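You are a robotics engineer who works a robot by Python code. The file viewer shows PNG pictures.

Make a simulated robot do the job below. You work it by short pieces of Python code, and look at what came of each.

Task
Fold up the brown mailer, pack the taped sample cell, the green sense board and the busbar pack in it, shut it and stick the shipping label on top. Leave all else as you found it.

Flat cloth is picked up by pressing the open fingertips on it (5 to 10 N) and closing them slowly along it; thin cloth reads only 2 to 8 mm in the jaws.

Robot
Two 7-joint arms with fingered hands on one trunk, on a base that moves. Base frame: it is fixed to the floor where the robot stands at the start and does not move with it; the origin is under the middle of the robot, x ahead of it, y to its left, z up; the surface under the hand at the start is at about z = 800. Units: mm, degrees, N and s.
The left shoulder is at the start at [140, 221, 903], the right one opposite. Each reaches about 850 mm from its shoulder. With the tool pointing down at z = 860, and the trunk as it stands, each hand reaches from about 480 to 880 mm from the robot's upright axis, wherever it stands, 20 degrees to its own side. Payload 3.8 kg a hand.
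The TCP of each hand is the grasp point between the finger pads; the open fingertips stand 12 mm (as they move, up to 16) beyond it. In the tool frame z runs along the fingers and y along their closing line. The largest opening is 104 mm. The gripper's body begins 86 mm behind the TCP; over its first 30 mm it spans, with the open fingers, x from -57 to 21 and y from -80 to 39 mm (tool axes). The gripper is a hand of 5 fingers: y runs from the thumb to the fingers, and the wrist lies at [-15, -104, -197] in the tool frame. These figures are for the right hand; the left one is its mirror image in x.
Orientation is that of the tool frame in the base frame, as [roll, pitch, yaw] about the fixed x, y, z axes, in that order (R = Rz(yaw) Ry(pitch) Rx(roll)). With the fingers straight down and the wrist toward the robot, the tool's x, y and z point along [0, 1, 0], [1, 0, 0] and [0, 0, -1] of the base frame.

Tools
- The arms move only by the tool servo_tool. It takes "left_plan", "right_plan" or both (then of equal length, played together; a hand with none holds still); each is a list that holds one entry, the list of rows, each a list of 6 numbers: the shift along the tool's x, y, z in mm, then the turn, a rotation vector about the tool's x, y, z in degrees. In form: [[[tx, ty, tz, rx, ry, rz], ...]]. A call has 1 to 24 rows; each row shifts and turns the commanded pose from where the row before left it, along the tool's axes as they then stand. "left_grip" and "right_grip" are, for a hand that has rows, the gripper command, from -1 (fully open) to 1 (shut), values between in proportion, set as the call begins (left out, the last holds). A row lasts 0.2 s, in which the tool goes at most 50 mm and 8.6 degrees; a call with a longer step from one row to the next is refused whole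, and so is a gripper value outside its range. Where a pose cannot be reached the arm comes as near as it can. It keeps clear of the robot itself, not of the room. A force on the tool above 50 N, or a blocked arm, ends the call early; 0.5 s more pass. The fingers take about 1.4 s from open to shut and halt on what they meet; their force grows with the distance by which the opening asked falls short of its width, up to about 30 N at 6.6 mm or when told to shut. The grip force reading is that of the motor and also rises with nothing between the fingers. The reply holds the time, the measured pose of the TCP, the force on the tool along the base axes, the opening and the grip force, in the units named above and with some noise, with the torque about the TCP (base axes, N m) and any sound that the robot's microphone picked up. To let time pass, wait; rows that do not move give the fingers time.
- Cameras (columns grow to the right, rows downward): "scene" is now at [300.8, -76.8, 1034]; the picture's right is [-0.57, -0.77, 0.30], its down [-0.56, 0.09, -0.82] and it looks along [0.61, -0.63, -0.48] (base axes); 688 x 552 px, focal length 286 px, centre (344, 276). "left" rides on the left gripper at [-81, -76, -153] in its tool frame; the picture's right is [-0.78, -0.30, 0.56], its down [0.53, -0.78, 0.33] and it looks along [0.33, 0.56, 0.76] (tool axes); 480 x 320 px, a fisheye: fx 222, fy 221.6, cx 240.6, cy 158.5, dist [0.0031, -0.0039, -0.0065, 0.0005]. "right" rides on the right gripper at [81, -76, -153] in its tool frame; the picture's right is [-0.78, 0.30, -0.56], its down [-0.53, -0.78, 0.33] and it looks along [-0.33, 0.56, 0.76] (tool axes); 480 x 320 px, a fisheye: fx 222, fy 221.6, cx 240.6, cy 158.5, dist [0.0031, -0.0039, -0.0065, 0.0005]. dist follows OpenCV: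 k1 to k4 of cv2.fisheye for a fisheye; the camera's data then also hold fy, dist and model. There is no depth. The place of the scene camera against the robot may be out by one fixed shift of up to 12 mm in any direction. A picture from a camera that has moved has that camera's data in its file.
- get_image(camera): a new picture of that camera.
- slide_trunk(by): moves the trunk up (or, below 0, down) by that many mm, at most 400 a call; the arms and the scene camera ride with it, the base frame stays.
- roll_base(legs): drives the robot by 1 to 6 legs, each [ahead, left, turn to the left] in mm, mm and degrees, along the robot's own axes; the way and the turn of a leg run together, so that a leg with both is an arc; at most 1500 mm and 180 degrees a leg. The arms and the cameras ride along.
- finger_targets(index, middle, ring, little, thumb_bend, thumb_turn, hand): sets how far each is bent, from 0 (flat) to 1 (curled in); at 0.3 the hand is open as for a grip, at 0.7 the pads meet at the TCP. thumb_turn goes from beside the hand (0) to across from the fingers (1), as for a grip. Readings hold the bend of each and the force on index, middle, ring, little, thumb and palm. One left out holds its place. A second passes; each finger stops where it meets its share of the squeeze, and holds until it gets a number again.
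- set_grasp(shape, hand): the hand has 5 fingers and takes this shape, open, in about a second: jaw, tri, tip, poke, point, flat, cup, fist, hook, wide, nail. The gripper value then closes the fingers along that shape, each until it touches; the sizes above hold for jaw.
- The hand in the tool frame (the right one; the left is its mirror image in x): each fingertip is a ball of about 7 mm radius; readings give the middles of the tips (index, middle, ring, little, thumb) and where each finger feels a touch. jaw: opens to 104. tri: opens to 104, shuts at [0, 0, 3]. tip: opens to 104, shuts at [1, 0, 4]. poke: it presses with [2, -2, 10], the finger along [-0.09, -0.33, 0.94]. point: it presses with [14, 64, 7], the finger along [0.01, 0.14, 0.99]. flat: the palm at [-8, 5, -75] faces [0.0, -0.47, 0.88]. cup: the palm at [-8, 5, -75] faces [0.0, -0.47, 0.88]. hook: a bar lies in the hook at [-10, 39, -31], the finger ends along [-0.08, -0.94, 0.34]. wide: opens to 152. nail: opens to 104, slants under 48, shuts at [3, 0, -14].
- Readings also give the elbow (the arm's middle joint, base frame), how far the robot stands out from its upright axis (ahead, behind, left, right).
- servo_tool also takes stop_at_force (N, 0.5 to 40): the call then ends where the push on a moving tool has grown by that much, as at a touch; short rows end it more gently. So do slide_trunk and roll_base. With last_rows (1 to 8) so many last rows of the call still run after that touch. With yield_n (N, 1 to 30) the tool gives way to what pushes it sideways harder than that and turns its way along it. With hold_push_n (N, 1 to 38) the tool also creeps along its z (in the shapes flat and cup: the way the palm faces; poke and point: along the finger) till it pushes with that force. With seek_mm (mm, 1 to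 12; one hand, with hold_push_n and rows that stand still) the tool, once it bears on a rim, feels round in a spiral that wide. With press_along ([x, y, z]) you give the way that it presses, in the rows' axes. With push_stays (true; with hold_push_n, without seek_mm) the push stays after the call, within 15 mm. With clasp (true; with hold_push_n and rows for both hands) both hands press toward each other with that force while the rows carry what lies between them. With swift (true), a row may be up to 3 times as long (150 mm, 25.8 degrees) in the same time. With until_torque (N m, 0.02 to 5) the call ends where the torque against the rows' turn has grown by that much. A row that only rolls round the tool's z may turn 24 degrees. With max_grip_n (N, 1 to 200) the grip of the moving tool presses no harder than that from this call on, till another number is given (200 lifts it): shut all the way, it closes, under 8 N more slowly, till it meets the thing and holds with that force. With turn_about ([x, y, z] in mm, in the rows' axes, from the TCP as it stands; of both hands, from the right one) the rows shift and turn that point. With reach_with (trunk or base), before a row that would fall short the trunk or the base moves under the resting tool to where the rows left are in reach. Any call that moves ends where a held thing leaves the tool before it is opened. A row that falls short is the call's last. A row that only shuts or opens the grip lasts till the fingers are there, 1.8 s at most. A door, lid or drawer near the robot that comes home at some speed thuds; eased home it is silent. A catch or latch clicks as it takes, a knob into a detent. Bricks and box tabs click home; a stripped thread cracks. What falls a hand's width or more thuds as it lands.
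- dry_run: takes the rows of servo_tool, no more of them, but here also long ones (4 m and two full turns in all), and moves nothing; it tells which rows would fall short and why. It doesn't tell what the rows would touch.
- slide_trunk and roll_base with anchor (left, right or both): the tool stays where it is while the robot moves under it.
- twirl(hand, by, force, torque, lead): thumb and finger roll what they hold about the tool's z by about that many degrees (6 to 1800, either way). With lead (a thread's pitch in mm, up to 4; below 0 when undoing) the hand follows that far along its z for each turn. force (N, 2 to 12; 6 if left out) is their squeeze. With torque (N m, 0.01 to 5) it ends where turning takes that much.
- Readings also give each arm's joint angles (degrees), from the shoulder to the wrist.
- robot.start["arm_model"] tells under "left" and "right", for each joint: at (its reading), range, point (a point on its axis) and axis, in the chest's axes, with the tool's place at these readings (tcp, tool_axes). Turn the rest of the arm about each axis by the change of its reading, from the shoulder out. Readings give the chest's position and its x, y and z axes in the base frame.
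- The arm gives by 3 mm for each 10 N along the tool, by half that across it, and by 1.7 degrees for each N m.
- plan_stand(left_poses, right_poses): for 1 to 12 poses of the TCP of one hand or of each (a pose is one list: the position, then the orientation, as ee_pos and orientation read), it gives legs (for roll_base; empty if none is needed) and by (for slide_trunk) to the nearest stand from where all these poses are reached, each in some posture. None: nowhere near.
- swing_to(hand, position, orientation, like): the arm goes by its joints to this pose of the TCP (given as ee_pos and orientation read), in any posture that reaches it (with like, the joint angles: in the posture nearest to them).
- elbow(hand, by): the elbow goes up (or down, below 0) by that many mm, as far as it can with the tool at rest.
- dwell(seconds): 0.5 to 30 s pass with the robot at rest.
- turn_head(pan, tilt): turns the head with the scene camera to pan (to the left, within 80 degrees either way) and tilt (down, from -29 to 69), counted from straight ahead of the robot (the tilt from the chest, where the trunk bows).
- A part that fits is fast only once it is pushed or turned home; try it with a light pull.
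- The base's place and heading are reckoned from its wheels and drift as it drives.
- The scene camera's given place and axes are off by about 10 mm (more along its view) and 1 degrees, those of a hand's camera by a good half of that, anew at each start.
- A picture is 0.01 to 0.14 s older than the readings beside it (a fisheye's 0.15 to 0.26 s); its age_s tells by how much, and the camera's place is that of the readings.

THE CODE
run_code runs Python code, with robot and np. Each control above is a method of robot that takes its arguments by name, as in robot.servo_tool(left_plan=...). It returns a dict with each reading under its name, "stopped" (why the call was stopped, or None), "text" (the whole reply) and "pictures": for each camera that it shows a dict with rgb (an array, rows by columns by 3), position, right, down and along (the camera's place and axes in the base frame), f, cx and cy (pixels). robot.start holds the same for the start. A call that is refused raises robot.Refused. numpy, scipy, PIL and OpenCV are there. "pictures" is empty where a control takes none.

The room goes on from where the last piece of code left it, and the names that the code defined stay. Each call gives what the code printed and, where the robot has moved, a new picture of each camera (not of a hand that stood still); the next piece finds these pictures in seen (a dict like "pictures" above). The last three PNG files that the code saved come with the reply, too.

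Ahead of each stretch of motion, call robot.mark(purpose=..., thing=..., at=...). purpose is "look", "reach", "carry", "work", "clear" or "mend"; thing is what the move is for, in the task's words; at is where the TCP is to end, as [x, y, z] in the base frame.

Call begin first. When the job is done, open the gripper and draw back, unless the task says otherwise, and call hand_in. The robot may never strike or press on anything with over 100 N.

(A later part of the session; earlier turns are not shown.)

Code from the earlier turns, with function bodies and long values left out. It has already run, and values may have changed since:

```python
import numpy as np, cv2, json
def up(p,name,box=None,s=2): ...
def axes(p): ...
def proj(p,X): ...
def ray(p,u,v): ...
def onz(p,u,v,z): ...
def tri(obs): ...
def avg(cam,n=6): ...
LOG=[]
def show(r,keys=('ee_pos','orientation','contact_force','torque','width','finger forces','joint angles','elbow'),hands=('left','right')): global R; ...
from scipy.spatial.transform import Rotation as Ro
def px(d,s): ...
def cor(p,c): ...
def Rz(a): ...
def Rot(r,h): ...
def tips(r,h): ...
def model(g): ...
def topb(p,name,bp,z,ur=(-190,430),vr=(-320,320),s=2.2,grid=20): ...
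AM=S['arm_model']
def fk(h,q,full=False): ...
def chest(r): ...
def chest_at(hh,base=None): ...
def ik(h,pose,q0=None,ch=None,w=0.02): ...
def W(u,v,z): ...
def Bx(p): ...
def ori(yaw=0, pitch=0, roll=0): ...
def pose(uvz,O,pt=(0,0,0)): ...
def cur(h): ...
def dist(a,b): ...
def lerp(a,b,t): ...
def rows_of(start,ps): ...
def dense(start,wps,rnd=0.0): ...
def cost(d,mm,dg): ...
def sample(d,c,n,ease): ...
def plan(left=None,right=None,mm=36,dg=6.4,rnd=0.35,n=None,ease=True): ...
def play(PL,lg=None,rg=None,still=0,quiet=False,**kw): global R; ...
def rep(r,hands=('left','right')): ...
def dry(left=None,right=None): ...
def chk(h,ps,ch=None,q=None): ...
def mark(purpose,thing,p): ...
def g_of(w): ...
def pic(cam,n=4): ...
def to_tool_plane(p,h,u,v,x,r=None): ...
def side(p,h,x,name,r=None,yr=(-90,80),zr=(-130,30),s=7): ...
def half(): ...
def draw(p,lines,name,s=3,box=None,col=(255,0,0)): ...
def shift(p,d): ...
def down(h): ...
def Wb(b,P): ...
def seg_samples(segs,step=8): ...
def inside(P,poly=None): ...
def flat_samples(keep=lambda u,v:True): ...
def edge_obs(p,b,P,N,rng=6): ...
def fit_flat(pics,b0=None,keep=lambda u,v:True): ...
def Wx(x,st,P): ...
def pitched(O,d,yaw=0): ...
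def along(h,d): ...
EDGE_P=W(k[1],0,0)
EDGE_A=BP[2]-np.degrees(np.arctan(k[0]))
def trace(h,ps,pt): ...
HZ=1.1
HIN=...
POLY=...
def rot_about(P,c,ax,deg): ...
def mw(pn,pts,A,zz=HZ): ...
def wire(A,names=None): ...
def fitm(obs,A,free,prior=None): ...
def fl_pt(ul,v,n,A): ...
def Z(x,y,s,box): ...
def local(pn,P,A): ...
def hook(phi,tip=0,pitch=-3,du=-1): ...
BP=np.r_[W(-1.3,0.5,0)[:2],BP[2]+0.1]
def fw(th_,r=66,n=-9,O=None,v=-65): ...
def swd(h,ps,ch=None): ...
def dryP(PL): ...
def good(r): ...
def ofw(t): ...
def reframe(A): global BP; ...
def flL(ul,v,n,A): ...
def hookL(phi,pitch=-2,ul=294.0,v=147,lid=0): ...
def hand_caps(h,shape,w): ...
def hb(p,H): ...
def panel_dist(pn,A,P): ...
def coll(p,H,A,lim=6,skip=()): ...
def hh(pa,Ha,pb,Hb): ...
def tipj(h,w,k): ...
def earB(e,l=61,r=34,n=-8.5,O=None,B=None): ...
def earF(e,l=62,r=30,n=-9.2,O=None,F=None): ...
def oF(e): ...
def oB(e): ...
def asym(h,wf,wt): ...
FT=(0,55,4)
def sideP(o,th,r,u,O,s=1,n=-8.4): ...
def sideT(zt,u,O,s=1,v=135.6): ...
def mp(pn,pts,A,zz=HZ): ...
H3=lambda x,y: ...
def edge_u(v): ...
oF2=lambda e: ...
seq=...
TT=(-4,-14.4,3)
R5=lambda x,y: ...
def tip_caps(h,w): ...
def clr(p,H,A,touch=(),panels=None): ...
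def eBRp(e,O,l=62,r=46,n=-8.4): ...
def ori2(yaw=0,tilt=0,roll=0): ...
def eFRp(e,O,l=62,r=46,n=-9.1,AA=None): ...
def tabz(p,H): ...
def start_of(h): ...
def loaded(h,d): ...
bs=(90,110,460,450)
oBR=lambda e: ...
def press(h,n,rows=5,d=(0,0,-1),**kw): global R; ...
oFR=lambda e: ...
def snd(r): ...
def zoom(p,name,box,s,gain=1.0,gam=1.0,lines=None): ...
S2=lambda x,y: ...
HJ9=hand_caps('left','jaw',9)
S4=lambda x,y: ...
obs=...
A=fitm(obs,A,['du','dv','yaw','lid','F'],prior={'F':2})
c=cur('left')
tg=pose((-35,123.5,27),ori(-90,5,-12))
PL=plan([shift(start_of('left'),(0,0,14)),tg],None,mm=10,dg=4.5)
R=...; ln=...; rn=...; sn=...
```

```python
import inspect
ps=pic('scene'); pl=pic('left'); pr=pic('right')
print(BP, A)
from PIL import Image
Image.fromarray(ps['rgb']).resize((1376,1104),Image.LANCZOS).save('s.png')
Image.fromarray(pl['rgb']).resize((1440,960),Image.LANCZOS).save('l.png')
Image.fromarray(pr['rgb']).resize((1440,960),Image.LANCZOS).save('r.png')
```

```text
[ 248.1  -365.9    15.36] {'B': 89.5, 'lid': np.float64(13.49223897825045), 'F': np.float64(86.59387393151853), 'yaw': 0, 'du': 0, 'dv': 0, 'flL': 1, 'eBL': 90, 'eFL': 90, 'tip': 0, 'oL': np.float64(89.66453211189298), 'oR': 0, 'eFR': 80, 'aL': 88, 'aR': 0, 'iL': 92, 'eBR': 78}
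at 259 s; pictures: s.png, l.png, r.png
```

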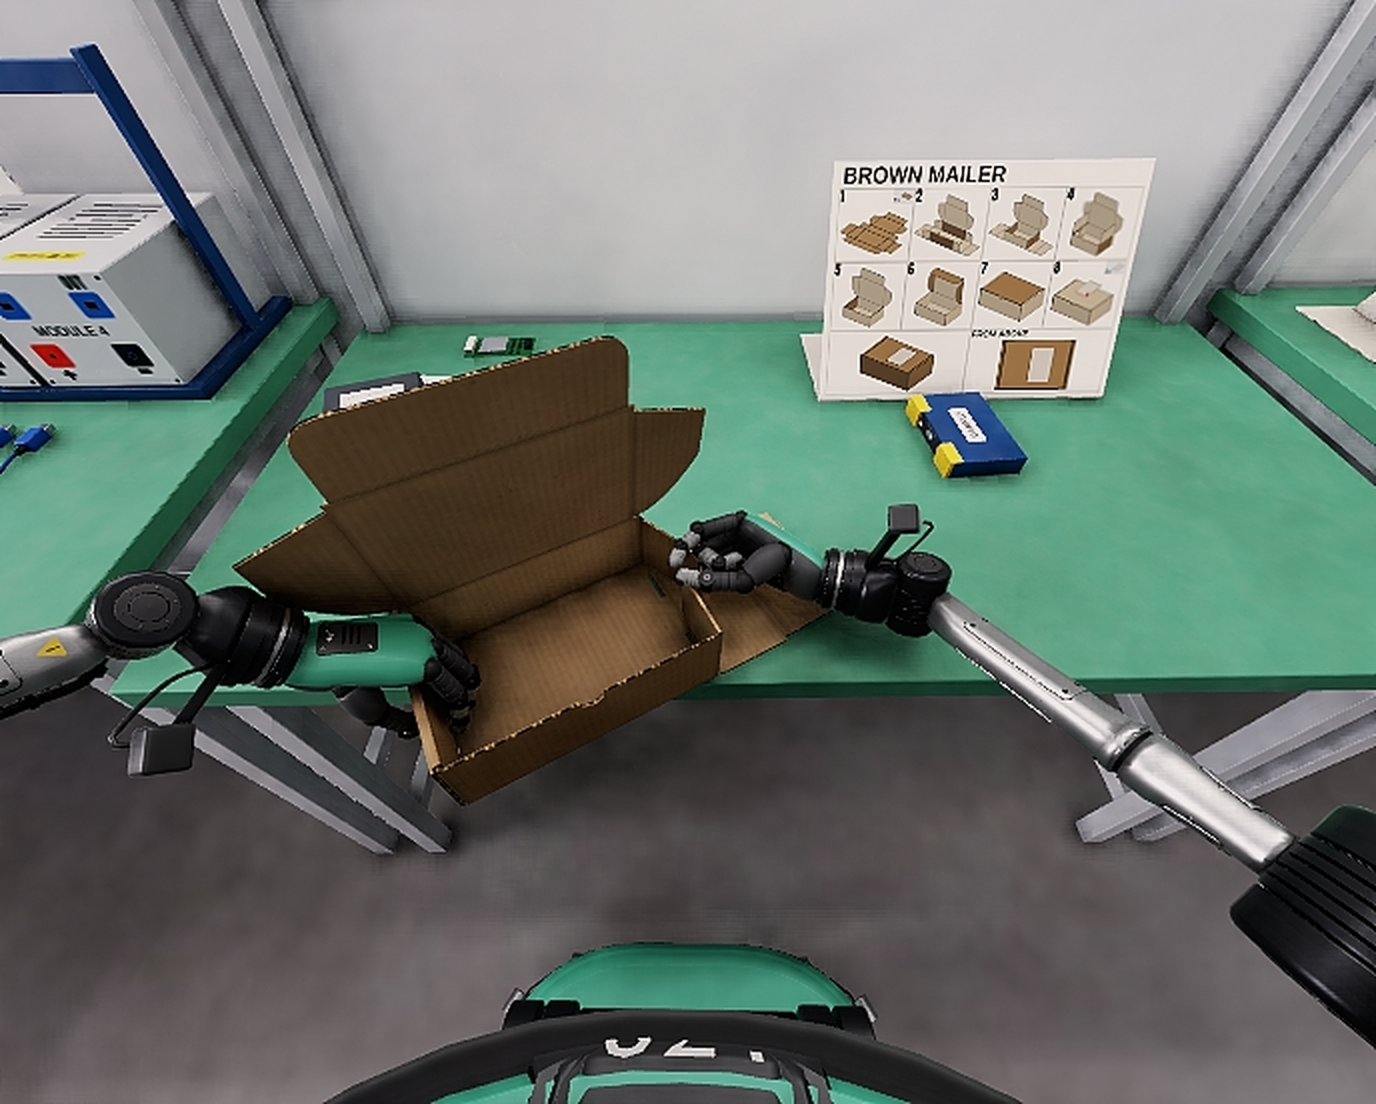

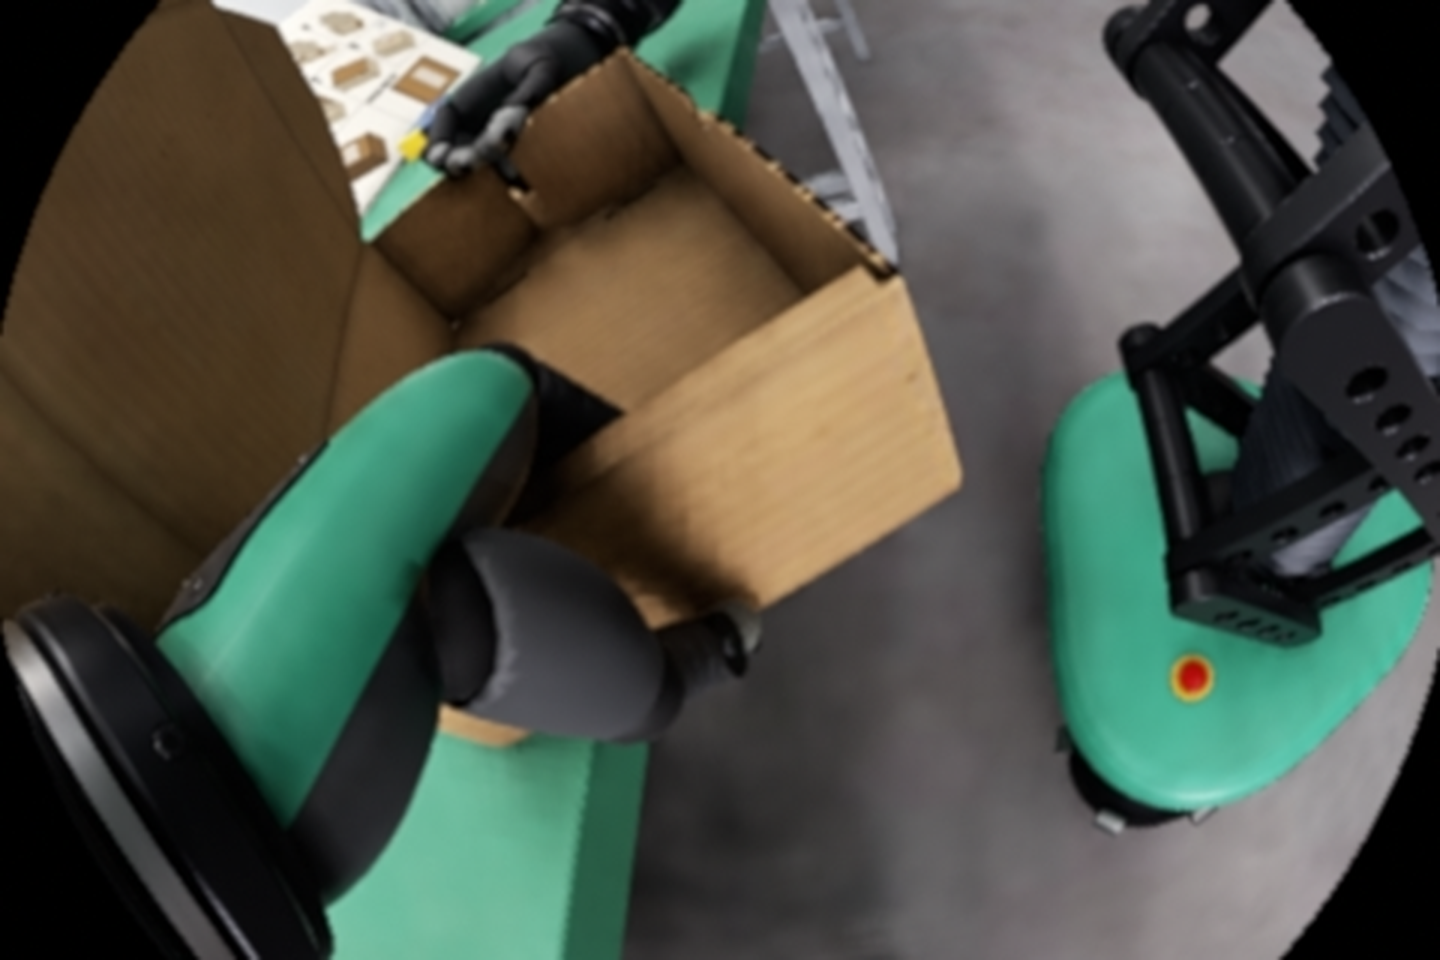

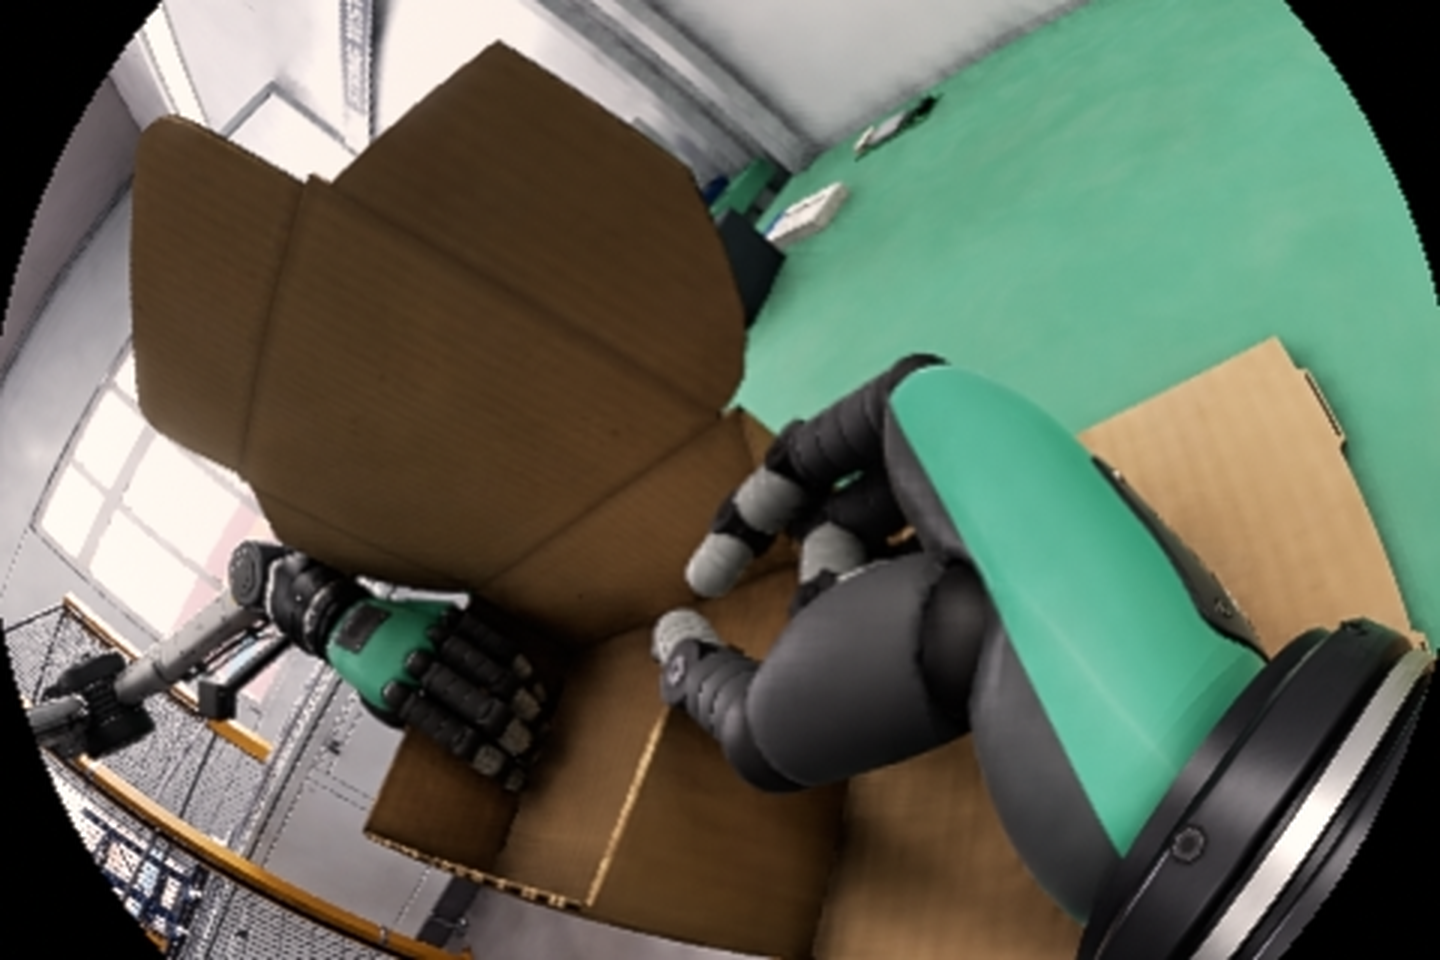

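```python
for k,v in POLY.items(): print(k,v,HIN.get(k))
print(HZ, EDGE_P, EDGE_A, bs, S4(0,0), S4(400,400), H3(300,300))
zoom(ps,'z.png',bs,4,1.3,0.8)
draw(ps,wire(A),'w.png',4,bs)
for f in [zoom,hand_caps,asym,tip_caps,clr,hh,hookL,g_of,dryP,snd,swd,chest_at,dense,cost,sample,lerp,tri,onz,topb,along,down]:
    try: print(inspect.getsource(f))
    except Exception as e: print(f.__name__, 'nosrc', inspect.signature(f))
print(seq)
```

```text
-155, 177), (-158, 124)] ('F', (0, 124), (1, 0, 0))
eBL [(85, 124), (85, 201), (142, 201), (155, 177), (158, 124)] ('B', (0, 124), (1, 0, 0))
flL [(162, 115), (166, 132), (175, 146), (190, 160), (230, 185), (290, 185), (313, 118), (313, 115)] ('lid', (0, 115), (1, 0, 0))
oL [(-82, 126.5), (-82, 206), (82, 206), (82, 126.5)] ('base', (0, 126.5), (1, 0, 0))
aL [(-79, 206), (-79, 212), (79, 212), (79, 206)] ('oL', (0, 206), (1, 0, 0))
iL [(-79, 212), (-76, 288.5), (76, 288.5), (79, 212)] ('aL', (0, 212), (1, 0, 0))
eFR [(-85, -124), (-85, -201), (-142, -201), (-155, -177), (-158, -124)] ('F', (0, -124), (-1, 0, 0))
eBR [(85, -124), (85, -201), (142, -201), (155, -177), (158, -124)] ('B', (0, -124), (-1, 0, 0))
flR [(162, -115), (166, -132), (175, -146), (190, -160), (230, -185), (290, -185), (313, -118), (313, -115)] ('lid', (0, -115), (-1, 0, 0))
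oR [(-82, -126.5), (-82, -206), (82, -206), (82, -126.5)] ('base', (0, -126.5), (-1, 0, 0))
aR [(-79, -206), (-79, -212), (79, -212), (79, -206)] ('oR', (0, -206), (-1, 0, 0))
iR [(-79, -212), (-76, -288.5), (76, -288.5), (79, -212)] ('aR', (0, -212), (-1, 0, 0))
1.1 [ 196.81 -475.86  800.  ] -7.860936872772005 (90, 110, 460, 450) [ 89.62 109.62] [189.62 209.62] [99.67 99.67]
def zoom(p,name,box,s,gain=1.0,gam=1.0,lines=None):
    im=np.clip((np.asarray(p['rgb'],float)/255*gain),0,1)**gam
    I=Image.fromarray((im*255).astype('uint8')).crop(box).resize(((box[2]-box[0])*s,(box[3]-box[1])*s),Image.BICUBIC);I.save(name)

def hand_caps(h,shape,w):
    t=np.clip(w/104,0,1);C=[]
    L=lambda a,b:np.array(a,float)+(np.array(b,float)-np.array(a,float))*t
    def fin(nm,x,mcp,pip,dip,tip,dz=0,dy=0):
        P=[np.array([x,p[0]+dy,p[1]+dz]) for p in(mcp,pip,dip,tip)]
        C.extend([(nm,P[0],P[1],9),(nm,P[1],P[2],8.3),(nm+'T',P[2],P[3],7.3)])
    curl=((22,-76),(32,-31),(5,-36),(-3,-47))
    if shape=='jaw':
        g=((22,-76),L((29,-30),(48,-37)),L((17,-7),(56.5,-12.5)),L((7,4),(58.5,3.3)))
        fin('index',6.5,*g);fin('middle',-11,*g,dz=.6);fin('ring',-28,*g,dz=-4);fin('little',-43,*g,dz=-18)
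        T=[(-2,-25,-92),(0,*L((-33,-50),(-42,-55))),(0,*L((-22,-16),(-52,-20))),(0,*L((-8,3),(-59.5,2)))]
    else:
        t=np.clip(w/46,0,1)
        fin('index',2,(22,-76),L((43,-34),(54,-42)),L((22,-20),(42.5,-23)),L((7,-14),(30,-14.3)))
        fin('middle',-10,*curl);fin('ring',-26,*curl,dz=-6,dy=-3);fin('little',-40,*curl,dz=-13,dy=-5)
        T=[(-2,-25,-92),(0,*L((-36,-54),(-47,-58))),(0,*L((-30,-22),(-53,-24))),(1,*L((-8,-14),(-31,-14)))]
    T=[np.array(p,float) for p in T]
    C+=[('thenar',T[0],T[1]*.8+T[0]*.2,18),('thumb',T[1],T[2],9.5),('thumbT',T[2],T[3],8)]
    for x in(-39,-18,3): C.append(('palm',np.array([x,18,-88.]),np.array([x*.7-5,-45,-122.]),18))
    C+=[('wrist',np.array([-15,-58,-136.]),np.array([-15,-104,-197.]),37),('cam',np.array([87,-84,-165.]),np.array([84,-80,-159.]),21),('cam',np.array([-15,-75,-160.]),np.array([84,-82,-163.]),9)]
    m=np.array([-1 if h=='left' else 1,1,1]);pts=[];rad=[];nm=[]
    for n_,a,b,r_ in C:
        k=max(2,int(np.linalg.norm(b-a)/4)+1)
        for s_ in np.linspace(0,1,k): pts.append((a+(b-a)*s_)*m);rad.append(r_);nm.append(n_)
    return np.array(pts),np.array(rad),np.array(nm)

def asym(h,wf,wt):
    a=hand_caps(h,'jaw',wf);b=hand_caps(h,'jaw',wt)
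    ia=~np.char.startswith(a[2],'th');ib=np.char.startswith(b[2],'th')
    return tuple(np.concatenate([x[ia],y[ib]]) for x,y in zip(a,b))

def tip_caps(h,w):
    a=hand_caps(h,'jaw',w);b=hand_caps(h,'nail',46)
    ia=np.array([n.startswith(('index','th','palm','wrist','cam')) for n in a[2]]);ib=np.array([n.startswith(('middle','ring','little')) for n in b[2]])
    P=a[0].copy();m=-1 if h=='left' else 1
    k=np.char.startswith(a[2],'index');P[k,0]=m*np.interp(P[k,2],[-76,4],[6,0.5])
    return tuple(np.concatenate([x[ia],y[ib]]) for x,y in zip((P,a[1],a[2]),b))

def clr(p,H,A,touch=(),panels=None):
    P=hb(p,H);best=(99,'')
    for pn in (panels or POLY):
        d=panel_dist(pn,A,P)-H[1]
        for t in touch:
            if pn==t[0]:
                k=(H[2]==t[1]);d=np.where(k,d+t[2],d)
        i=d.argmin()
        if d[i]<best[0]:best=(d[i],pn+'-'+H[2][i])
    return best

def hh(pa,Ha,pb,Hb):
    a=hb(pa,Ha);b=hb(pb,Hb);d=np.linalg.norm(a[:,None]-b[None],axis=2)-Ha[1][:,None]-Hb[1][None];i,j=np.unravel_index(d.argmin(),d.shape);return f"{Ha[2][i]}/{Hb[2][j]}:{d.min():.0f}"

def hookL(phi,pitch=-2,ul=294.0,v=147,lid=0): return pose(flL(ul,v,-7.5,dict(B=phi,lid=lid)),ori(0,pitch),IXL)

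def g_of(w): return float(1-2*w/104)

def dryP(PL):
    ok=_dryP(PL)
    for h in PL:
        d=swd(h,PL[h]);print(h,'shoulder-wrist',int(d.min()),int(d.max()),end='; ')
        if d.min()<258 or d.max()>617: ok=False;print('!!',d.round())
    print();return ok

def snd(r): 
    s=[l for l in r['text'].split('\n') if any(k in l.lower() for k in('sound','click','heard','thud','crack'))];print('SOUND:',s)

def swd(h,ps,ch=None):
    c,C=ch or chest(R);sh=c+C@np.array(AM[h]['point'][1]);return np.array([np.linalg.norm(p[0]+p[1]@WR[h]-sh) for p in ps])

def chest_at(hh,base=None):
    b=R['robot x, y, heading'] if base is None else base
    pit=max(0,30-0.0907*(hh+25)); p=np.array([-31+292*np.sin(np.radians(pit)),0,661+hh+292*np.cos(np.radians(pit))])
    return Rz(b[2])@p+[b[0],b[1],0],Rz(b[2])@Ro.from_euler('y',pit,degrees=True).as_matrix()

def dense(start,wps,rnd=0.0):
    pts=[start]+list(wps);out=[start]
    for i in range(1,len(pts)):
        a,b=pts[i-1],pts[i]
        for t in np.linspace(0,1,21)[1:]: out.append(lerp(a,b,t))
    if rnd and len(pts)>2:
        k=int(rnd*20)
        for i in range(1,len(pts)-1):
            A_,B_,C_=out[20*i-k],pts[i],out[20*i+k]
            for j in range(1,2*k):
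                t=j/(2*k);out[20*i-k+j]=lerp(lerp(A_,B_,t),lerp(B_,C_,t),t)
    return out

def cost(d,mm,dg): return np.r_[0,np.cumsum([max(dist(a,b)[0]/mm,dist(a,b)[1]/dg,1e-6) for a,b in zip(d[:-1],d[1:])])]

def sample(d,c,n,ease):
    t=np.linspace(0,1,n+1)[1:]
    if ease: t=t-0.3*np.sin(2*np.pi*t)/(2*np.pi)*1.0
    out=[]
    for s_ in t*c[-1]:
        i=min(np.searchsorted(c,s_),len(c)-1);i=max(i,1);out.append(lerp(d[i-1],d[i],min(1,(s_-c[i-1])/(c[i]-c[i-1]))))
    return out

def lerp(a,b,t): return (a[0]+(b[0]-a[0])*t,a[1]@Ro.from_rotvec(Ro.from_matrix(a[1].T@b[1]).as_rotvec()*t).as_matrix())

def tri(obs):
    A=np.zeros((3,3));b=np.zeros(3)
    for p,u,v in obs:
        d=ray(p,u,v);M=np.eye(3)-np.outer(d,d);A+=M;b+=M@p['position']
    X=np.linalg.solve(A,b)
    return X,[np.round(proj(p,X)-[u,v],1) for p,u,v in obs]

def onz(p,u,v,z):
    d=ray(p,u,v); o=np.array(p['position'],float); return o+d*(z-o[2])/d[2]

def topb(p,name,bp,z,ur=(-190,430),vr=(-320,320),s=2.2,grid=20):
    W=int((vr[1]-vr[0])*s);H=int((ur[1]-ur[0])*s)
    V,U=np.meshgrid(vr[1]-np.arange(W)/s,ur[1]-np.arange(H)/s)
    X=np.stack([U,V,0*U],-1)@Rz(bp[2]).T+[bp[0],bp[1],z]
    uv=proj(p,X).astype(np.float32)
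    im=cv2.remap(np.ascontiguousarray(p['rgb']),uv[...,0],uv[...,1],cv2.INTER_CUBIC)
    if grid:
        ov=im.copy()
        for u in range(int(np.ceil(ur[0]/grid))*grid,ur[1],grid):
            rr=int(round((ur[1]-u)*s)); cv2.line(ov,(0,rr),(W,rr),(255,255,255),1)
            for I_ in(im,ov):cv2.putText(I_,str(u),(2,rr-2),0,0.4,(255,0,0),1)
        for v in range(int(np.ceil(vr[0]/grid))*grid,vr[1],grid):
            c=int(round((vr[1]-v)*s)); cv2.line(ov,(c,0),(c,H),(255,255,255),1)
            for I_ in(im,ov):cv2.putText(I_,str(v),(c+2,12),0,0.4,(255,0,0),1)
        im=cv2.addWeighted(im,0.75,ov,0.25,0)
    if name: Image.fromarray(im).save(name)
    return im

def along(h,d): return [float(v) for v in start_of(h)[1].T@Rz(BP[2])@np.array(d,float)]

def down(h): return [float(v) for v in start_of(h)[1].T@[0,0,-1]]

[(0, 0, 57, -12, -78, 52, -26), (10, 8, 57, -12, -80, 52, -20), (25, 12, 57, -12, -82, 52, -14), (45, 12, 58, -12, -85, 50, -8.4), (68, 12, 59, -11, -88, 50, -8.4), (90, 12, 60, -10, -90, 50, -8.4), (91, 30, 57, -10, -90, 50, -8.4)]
at 259 s; pictures: z.png, w.png
```

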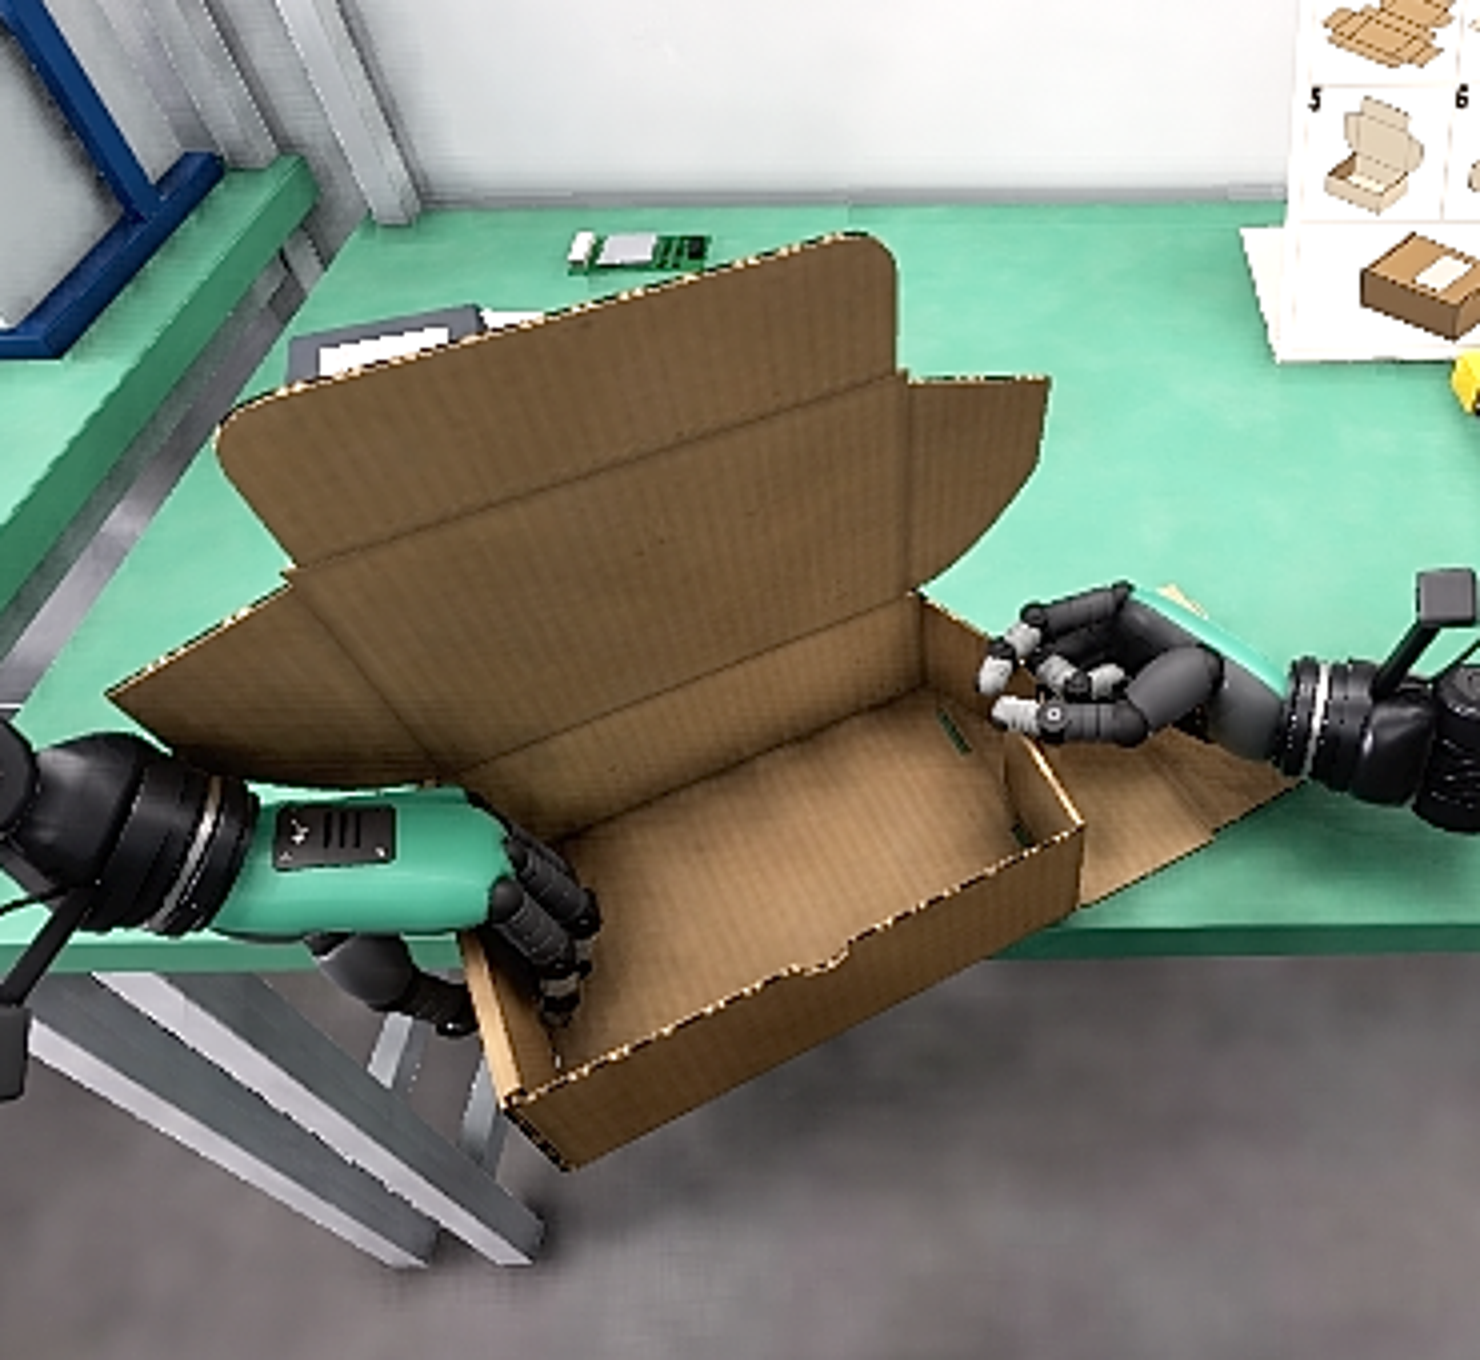

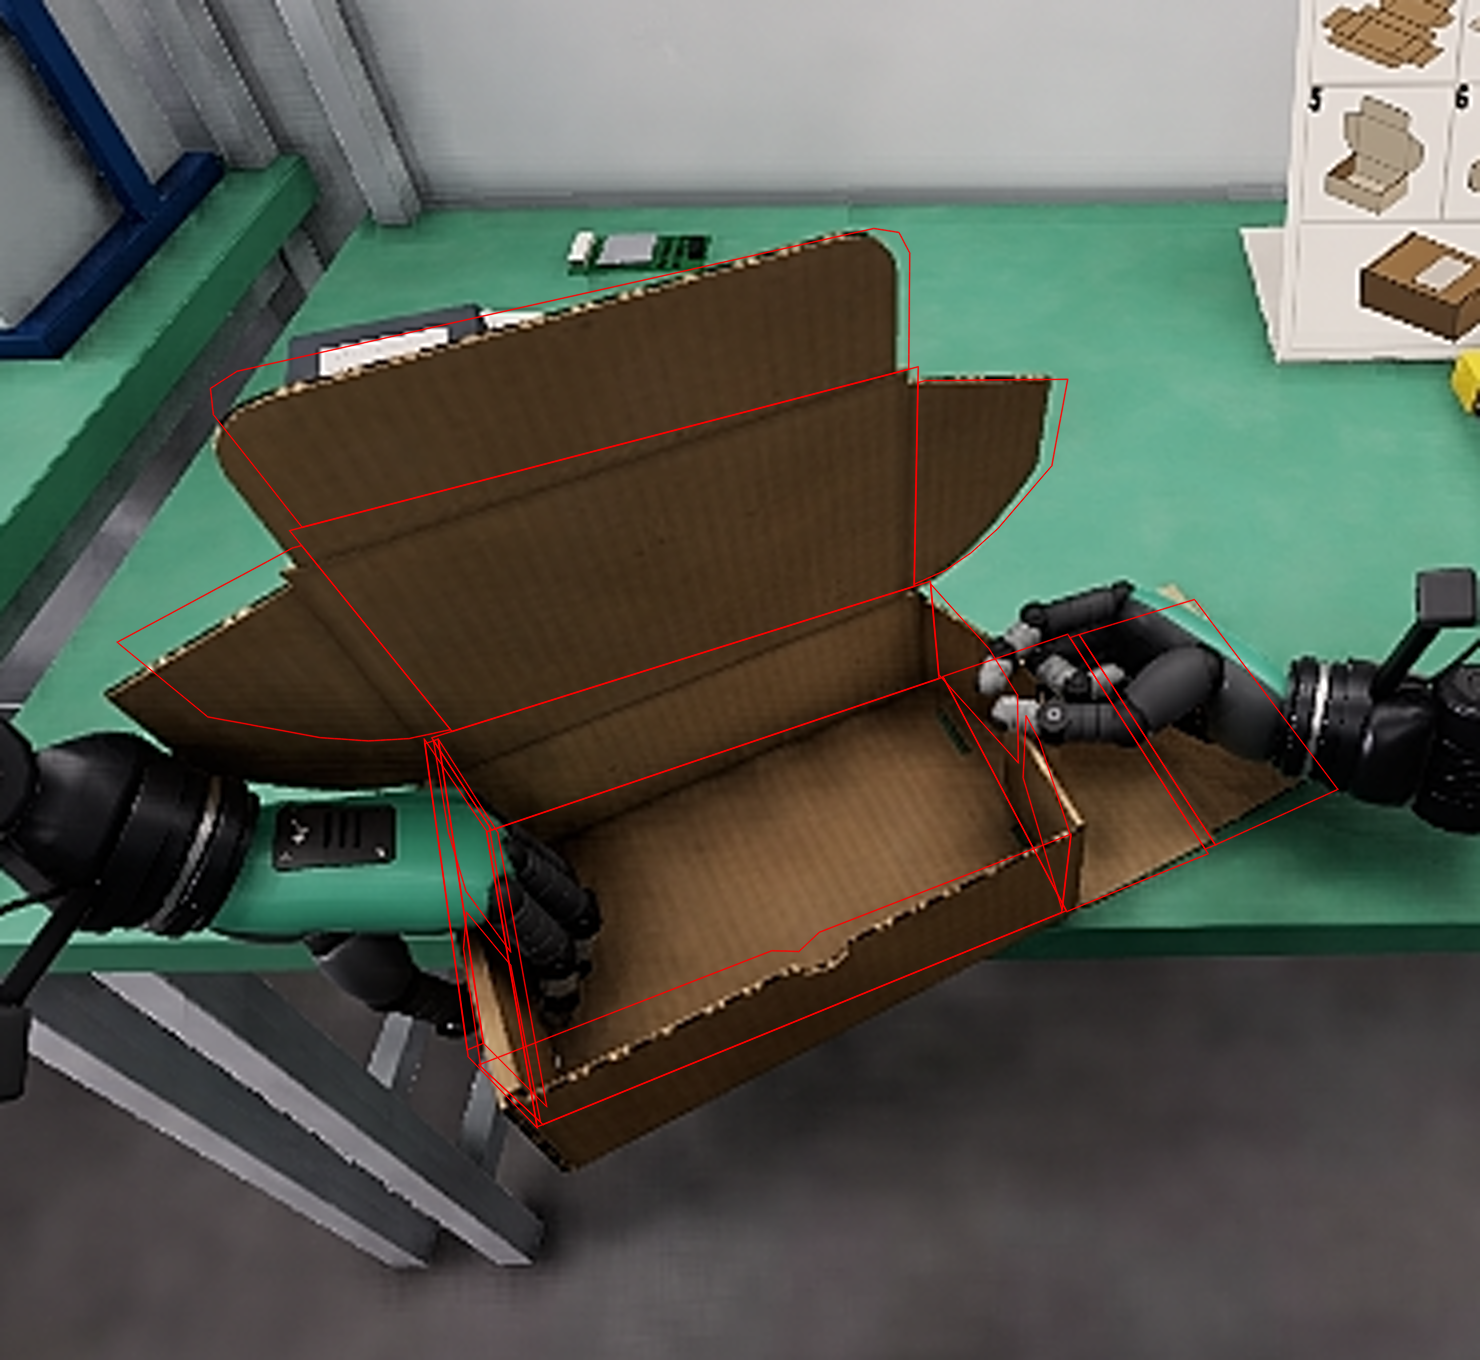

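```python
for k in ['base','F','B','lid','tuck','eFL']: print(k,POLY[k],HIN.get(k))
obs=[(ps,'F',(-160,124),S4(510,1103)),(ps,'F',(-81.5,124),S4(572,1168)),(ps,'F',(-160,-124),S4(1082,826)),(ps,'F',(-81.5,-124),S4(1078,908)),
(ps,'B',(160,-124),S4(918,592)),(ps,'B',(81.5,-124),S4(927,690)),(ps,'lid',(322,115),S4(283,572)),(ps,'lid',(322,-115),S4(905,372)),
(ps,'flL',(290,185),S4(108,693)),(ps,'flR',(290,-185),S4(1050,378)),(ps,'iR',(76,-288.5),S4(1170,587)),(ps,'oR',(-82,-206),S4(1210,838)),
(pl,'F',(-160,-124),H3(625,48)),(pl,'F',(-160,124),H3(895,265)),(pl,'oL',(-82,126.5),H3(962,480)),(pl,'B',(160,-124),H3(368,240)),
(pr,'iR',(76,-288.5),H3(1275,338)),(pr,'F',(-160,124),H3(365,832)),(pr,'F',(-160,-124),H3(588,905)),(pr,'lid',(322,-115),H3(312,175)),(pr,'flR',(290,-185),H3(498,40)),(pr,'B',(160,-124),H3(738,408))]
A2=fitm(obs,A,['du','dv','yaw','F','B','lid','tip'])
draw(ps,wire(A2),'w.png',4,bs)
```

```text
base [(-81.5, 126.5), (81.5, 126.5), (81.5, -126.5), (-81.5, -126.5)] None
F [(-81.5, 124), (-160, 124), (-160, 10), (-150, 0), (-160, -10), (-160, -124), (-81.5, -124)] ('base', (-81.5, 0), (0, 1, 0))
B [(81.5, 124), (160, 124), (160, -124), (81.5, -124)] ('base', (81.5, 0), (0, -1, 0))
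lid [(160, 115), (322, 115), (322, -115), (160, -115)] ('B', (160, 0), (0, -1, 0))
tuck [(322, 111), (380, 111), (390, 107), (394, 98), (394, -98), (390, -107), (380, -111), (322, -111)] ('lid', (322, 0), (0, -1, 0))
eFL [(-85, 124), (-85, 201), (-142, 201), (-155, 177), (-158, 124)] ('F', (0, 124), (1, 0, 0))
{'du': -13.6, 'dv': -0.2, 'yaw': 5.8, 'F': 88.5, 'B': 92.4, 'lid': 9.0, 'tip': -0.4} res [0.5, 1.3, 0.4, 0.8, 0.7, -0.8, -0.5, -0.1, 0.2, 0.3, -0.4, -1.0, -0.9, 0.7, 0.6, -0.8, -2.6, 3.6, -0.0, -0.7, -0.3, 0.5, 0.6, -0.3, -3.7, -0.2, -0.2, 2.4, -0.3, 2.2, -2.3, 0.4, 0.9, 2.1, -1.3, 2.2, 0.4, 0.5, -1.3, -0.2, 1.9, -1.6, 1.6, 1.5]
at 259 s; pictures: w.png
```

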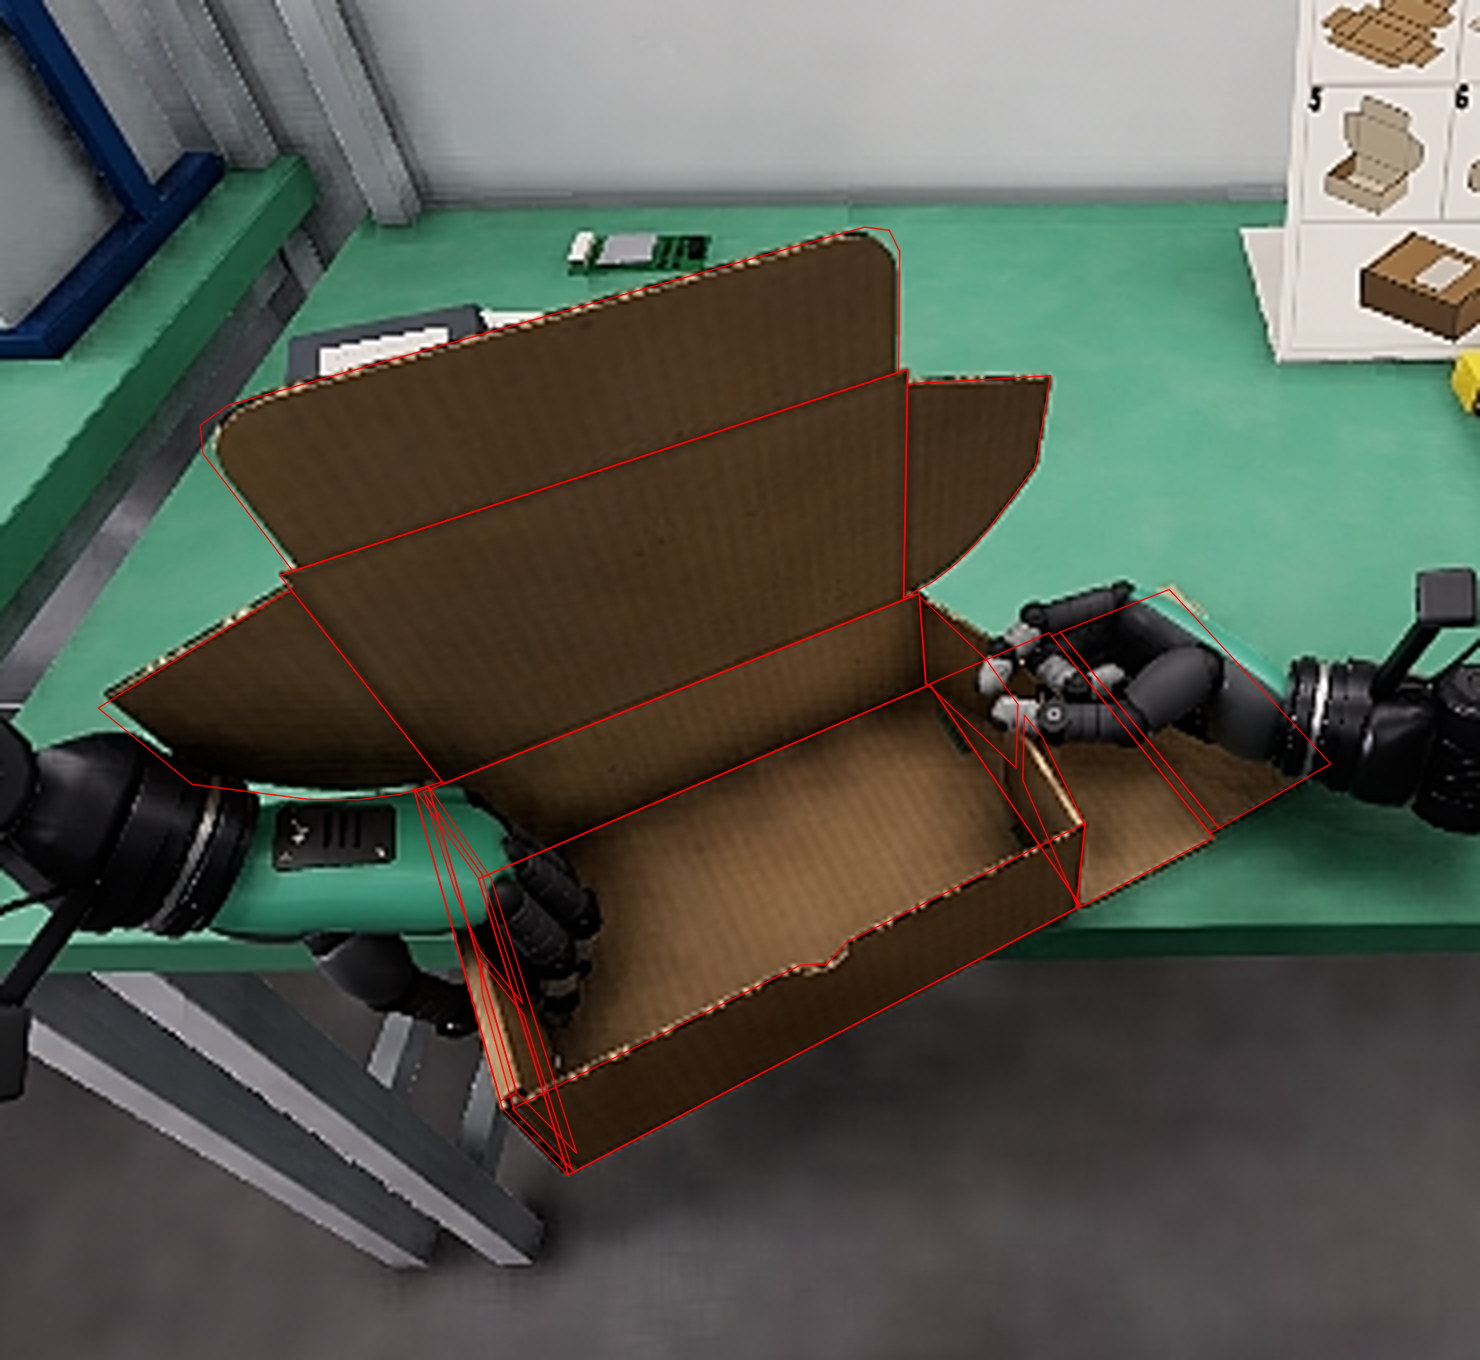

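```python
A=A2; A['tip']=0; reframe(A); print(BP)
R=robot.dwell(seconds=0.5) if False else R
rep(R)
print([ (v,round(edge_u(v))) for v in(269,126,0,-126,-269)])
def rel(p): return (Bx(p[0]),Rz(BP[2]).T@p[1])
def unrel(q): return (W(*q[0]),Rz(BP[2])@q[1])
LP=rel(cur('left'));print(LP[0], Ro.from_matrix(LP[1]@(Rz(BP[2]).T@ori(-90,5,-12)).T).as_rotvec(degrees=True))
print(np.array(AM['left']['range']).tolist(),np.array(AM['right']['range']).tolist())
print(R['robot x, y, heading'], chest(R)[0], FT, TT)
BP0=BP.copy()
def bp_of(t,relyaw,eu_at=-126,eu=15):
    # t: along-edge coordinate of the centre (left +), such that edge_u(eu_at)=eu
    n=Rz(EDGE_A)[:,0];l=Rz(EDGE_A)[:,1];q=Rz(EDGE_A+relyaw)@np.array([eu,eu_at,0.])
    c=np.array(EDGE_P)+l*t-n*(q@n);return np.r_[c[:2],EDGE_A+relyaw]
print('now t',(np.r_[BP[:2],800]-EDGE_P)@Rz(EDGE_A)[:,1],'depth',(np.r_[BP[:2],800]-EDGE_P)@Rz(EDGE_A)[:,0])
def rseq():
    P=[sideP(o,th,r,u,ori(-yaw,pit),s=-1,n=n) for o,th,r,u,yaw,pit,n in seq]
    P+=[sideT(zt,-10,ori(90,pit),-1,135.4) for zt,pit in[(71,50),(61,24),(53,0)]]
    P+=[pose((-12,-123,22),ori(90,5,12))]
    return P
for t,ry in[(100,-20),(0,-20),(-100,-20),(0,-14),(-100,-14)]:
    BP=bp_of(t,ry);print('=====',t,ry,BP.round(1),[ (v,round(edge_u(v))) for v in(126,0,-126,-269)])
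    chk('left',[unrel(LP)]);print(swd('left',[unrel(LP)]))
    P=rseq();chk('right',[P[i] for i in(0,3,5,7,9,10)]);print(swd('right',P).round())
BP=BP0.copy()
```

```text
[ 235.06 -369.64   21.12]

t 259.3 stopped: None
left uvz [ -7.4 124.5  14.6] F [-0.7  1.1 22.8] T [-0.09, -0.45, -0.06] w 13.0 ff [1.7, 8.0, 10.1, 0.0, 5.4, 1.8] q [0, 75, -24, 115, -76, 46, 128] elb [-106.  502.  314.]
   index [-15.4 110.9  13.3] mid [  1.4 109.3  11.4] thumb [ -6.6 130.7  12.1]
right uvz [  -1.6 -126.7   70.7] F [ 2.5  0.2 15.2] T [-0.16, -0.32, 0.07] w 70.6 ff [10.5, 3.0, 0.0, 0.0, 4.3, 0.0] q [29, 29, -46, 74, 139, -47, -20] elb [-443. -282.  169.]
   index [  10.  -128.8   73.9] mid [ -11.3 -184.4   65.4] thumb [ -12.6 -126.1   75.7]
  * left_mean force [0.07, 0.17, 15.23]
  * left_touch [[-6.0, 8.7, 3.1], [14.9, 10.5, 8.8], [31.5, 11.0, 5.3], None, [0.1, -0.5, 2.4]]
  * right_mean force [1.78, 1.19, 15.56]
  * right_still pressing with 16
  * right_touch [[-2.2, 29.0, -14.9], [-12.5, 14.3, -26.9], None, None, [-2.1, -18.0, -4.0]]
  * left joints allow a turn about the tool's z of [320.0, -20.0]
  * heard click, click
  * stops so far 1, the hardest at 56 N
[(269, 122), (126, 43), (0, -27), (-126, -97), (-269, -176)]
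[ -7.4  124.47  14.6 ] [ 0.03 -1.2  -6.24]
[[-66.0, 170.0], [-23.0, 147.0], [-147.0, 147.0], [2.0, 144.0], [-164.0, 164.0], [-115.0, 115.0], [-172.0, 172.0]] [[-66.0, 170.0], [-23.0, 147.0], [-147.0, 147.0], [2.0, 144.0], [-164.0, 164.0], [-115.0, 115.0], [-172.0, 172.0]]
[-181.2, -426.4, -9.3] [-187.6 -423.3 1204.8] (0, 55, 4) (-4, -14.4, 3)
now t 110.4481280411676 depth 23.367486847352996
===== 100 -20 [ 239.2 -380.8  -27.9] [(126, -77), (0, -31), (-126, 15), (-269, 67)]
left err 0.0 [ 48.  38. -45.  66. -86. 101.  87.] elb [-269.  198.  240.] wr [ 55. 239. 196.]
[551.74]
right err 0.0 [ -26.   26.    1.   90.  131.  -65. -123.] elb [-314. -589.  160.] wr [ -51. -523.  -27.]
right err 0.0 [ -30.   37.    4.  118.  127.  -53. -100.] elb [-298. -638.  195.] wr [ -19. -482.  113.]
right err 0.0 [-11.  36. -14. 121. 112. -44. -83.] elb [-234. -605.  163.] wr [   5. -378.  154.]
right err 0.0 [ -7.  32. -20. 116. 108. -43. -84.] elb [-230. -581.  148.] wr [   1. -347.  131.]
right err 0.0 [ 17.  22. -35. 121.  43. -82. -23.] elb [-144. -497.  135.] wr [   1. -226.  253.]
right err 0.0 [ 14.  20. -29. 111.  55. -78. -30.] elb [-157. -497.  130.] wr [  42. -244.  202.]
[481. 450. 413. 372. 355. 360. 369. 380. 346. 359. 402.]
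===== 0 -20 [ 225.5 -479.8  -27.9] [(126, -77), (0, -31), (-126, 15), (-269, 67)]
left err 0.0 [ 50.  30. -49.  69. -88.  95.  97.] elb [-272.  261.  228.] wr [ 55. 239. 196.]
[545.16]
right err 0.0 [ -22.   32.    8.   77.  136.  -77. -123.] elb [-315. -517.  169.] wr [ -51. -523.  -27.]
right err 0.0 [ -32.   40.   16.  107.  135.  -67. -103.] elb [-324. -560.  210.] wr [ -19. -482.  113.]
right err 0.0 [-18.  42.   2. 115. 127. -56. -91.] elb [-276. -546.  192.] wr [   5. -378.  154.]
right err 0.0 [-14.  39.  -5. 113. 123. -53. -92.] elb [-271. -527.  176.] wr [   1. -347.  131.]
right err 0.0 [ 10.  37. -22. 125.  58. -78. -31.] elb [-186. -482.  164.] wr [   1. -226.  253.]
right err 0.0 [  9.  33. -19. 113.  70. -77. -38.] elb [-193. -471.  155.] wr [  42. -244.  202.]
[521. 494. 459. 416. 391. 383. 386. 394. 348. 342. 395.]
===== -100 -20 [ 211.9 -578.9  -27.9] [(126, -77), (0, -31), (-126, 15), (-269, 67)]
left err 0.0 [ 53.  18. -54.  64. -91.  90. 103.] elb [-266.  307.  225.] wr [ 55. 239. 196.]
[556.76]
right err 0.0 [ -12.   42.    3.   56.  145.  -90. -128.] elb [-288. -445.  187.] wr [ -51. -523.  -27.]
right err 0.0 [ -30.   50.   19.   91.  146.  -79. -109.] elb [-325. -489.  236.] wr [ -19. -482.  113.]
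right err 0.0 [ -22.   52.   10.  104.  143.  -66. -100.] elb [-297. -484.  231.] wr [   5. -378.  154.]
right err 0.0 [ -18.   49.    3.  104.  139.  -63. -101.] elb [-293. -471.  214.] wr [   1. -347.  131.]
right err 0.0 [  2.  56. -12. 122.  78. -68. -42.] elb [-223. -466.  231.] wr [   1. -226.  253.]
right err 0.0 [  6.  50. -14. 108.  87. -73. -49.] elb [-220. -444.  208.] wr [  42. -244.  202.]
[576. 553. 520. 477. 446. 428. 427. 431. 378. 353. 412.]
===== 0 -14 [ 212.6 -478.   -21.9] [(126, -48), (0, -16), (-126, 15), (-269, 51)]
left err 0.0 [ 44.  36. -47.  80. -87.  90. 105.] elb [-265.  313.  220.] wr [ 55. 239. 196.]
[512.48]
right err 0.0 [ -13.   38.   -1.   69.  140.  -82. -124.] elb [-310. -491.  174.] wr [ -51. -523.  -27.]
right err 0.0 [ -25.   48.    9.  100.  140.  -71. -105.] elb [-326. -536.  220.] wr [ -19. -482.  113.]
right err 0.0 [-12.  48.  -4. 110. 133. -60. -94.] elb [-288. -521.  203.] wr [   5. -378.  154.]
right err 0.0 [ -8.  44. -10. 108. 129. -58. -95.] elb [-283. -503.  186.] wr [   1. -347.  131.]
right err 0.0 [ 14.  42. -26. 123.  65. -76. -36.] elb [-205. -472.  182.] wr [   1. -226.  253.]
right err 0.0 [ 14.  38. -24. 110.  76. -77. -43.] elb [-207. -457.  170.] wr [  42. -244.  202.]
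[544. 519. 485. 443. 416. 404. 405. 411. 363. 351. 406.]
===== -100 -14 [ 198.9 -577.1  -21.9] [(126, -48), (0, -16), (-126, 15), (-269, 51)]
left err 0.0 [ 47.  24. -53.  77. -91.  85. 112.] elb [-250.  362.  211.] wr [ 55. 239. 196.]
[522.36]
right err 0.0 [   3.   46.  -13.   42.  148.  -97. -131.] elb [-265. -406.  194.] wr [ -51. -523.  -27.]
right err 0.0 [ -22.   59.    8.   83.  153.  -83. -113.] elb [-316. -463.  256.] wr [ -19. -482.  113.]
right err 0.0 [ -15.   59.    1.   99.  149.  -70. -104.] elb [-299. -459.  252.] wr [   5. -378.  154.]
right err 0.0 [ -11.   56.   -5.   99.  145.  -67. -105.] elb [-296. -446.  232.] wr [   1. -347.  131.]
right err 0.0 [  7.  61. -18. 120.  85. -66. -48.] elb [-242. -447.  255.] wr [   1. -226.  253.]
right err 0.0 [ 11.  54. -21. 105.  93. -73. -55.] elb [-234. -423.  226.] wr [  42. -244.  202.]
[600. 578. 546. 504. 471. 450. 447. 449. 394. 363. 423.]
at 259 s; pictures: none, as the robot has not moved
```

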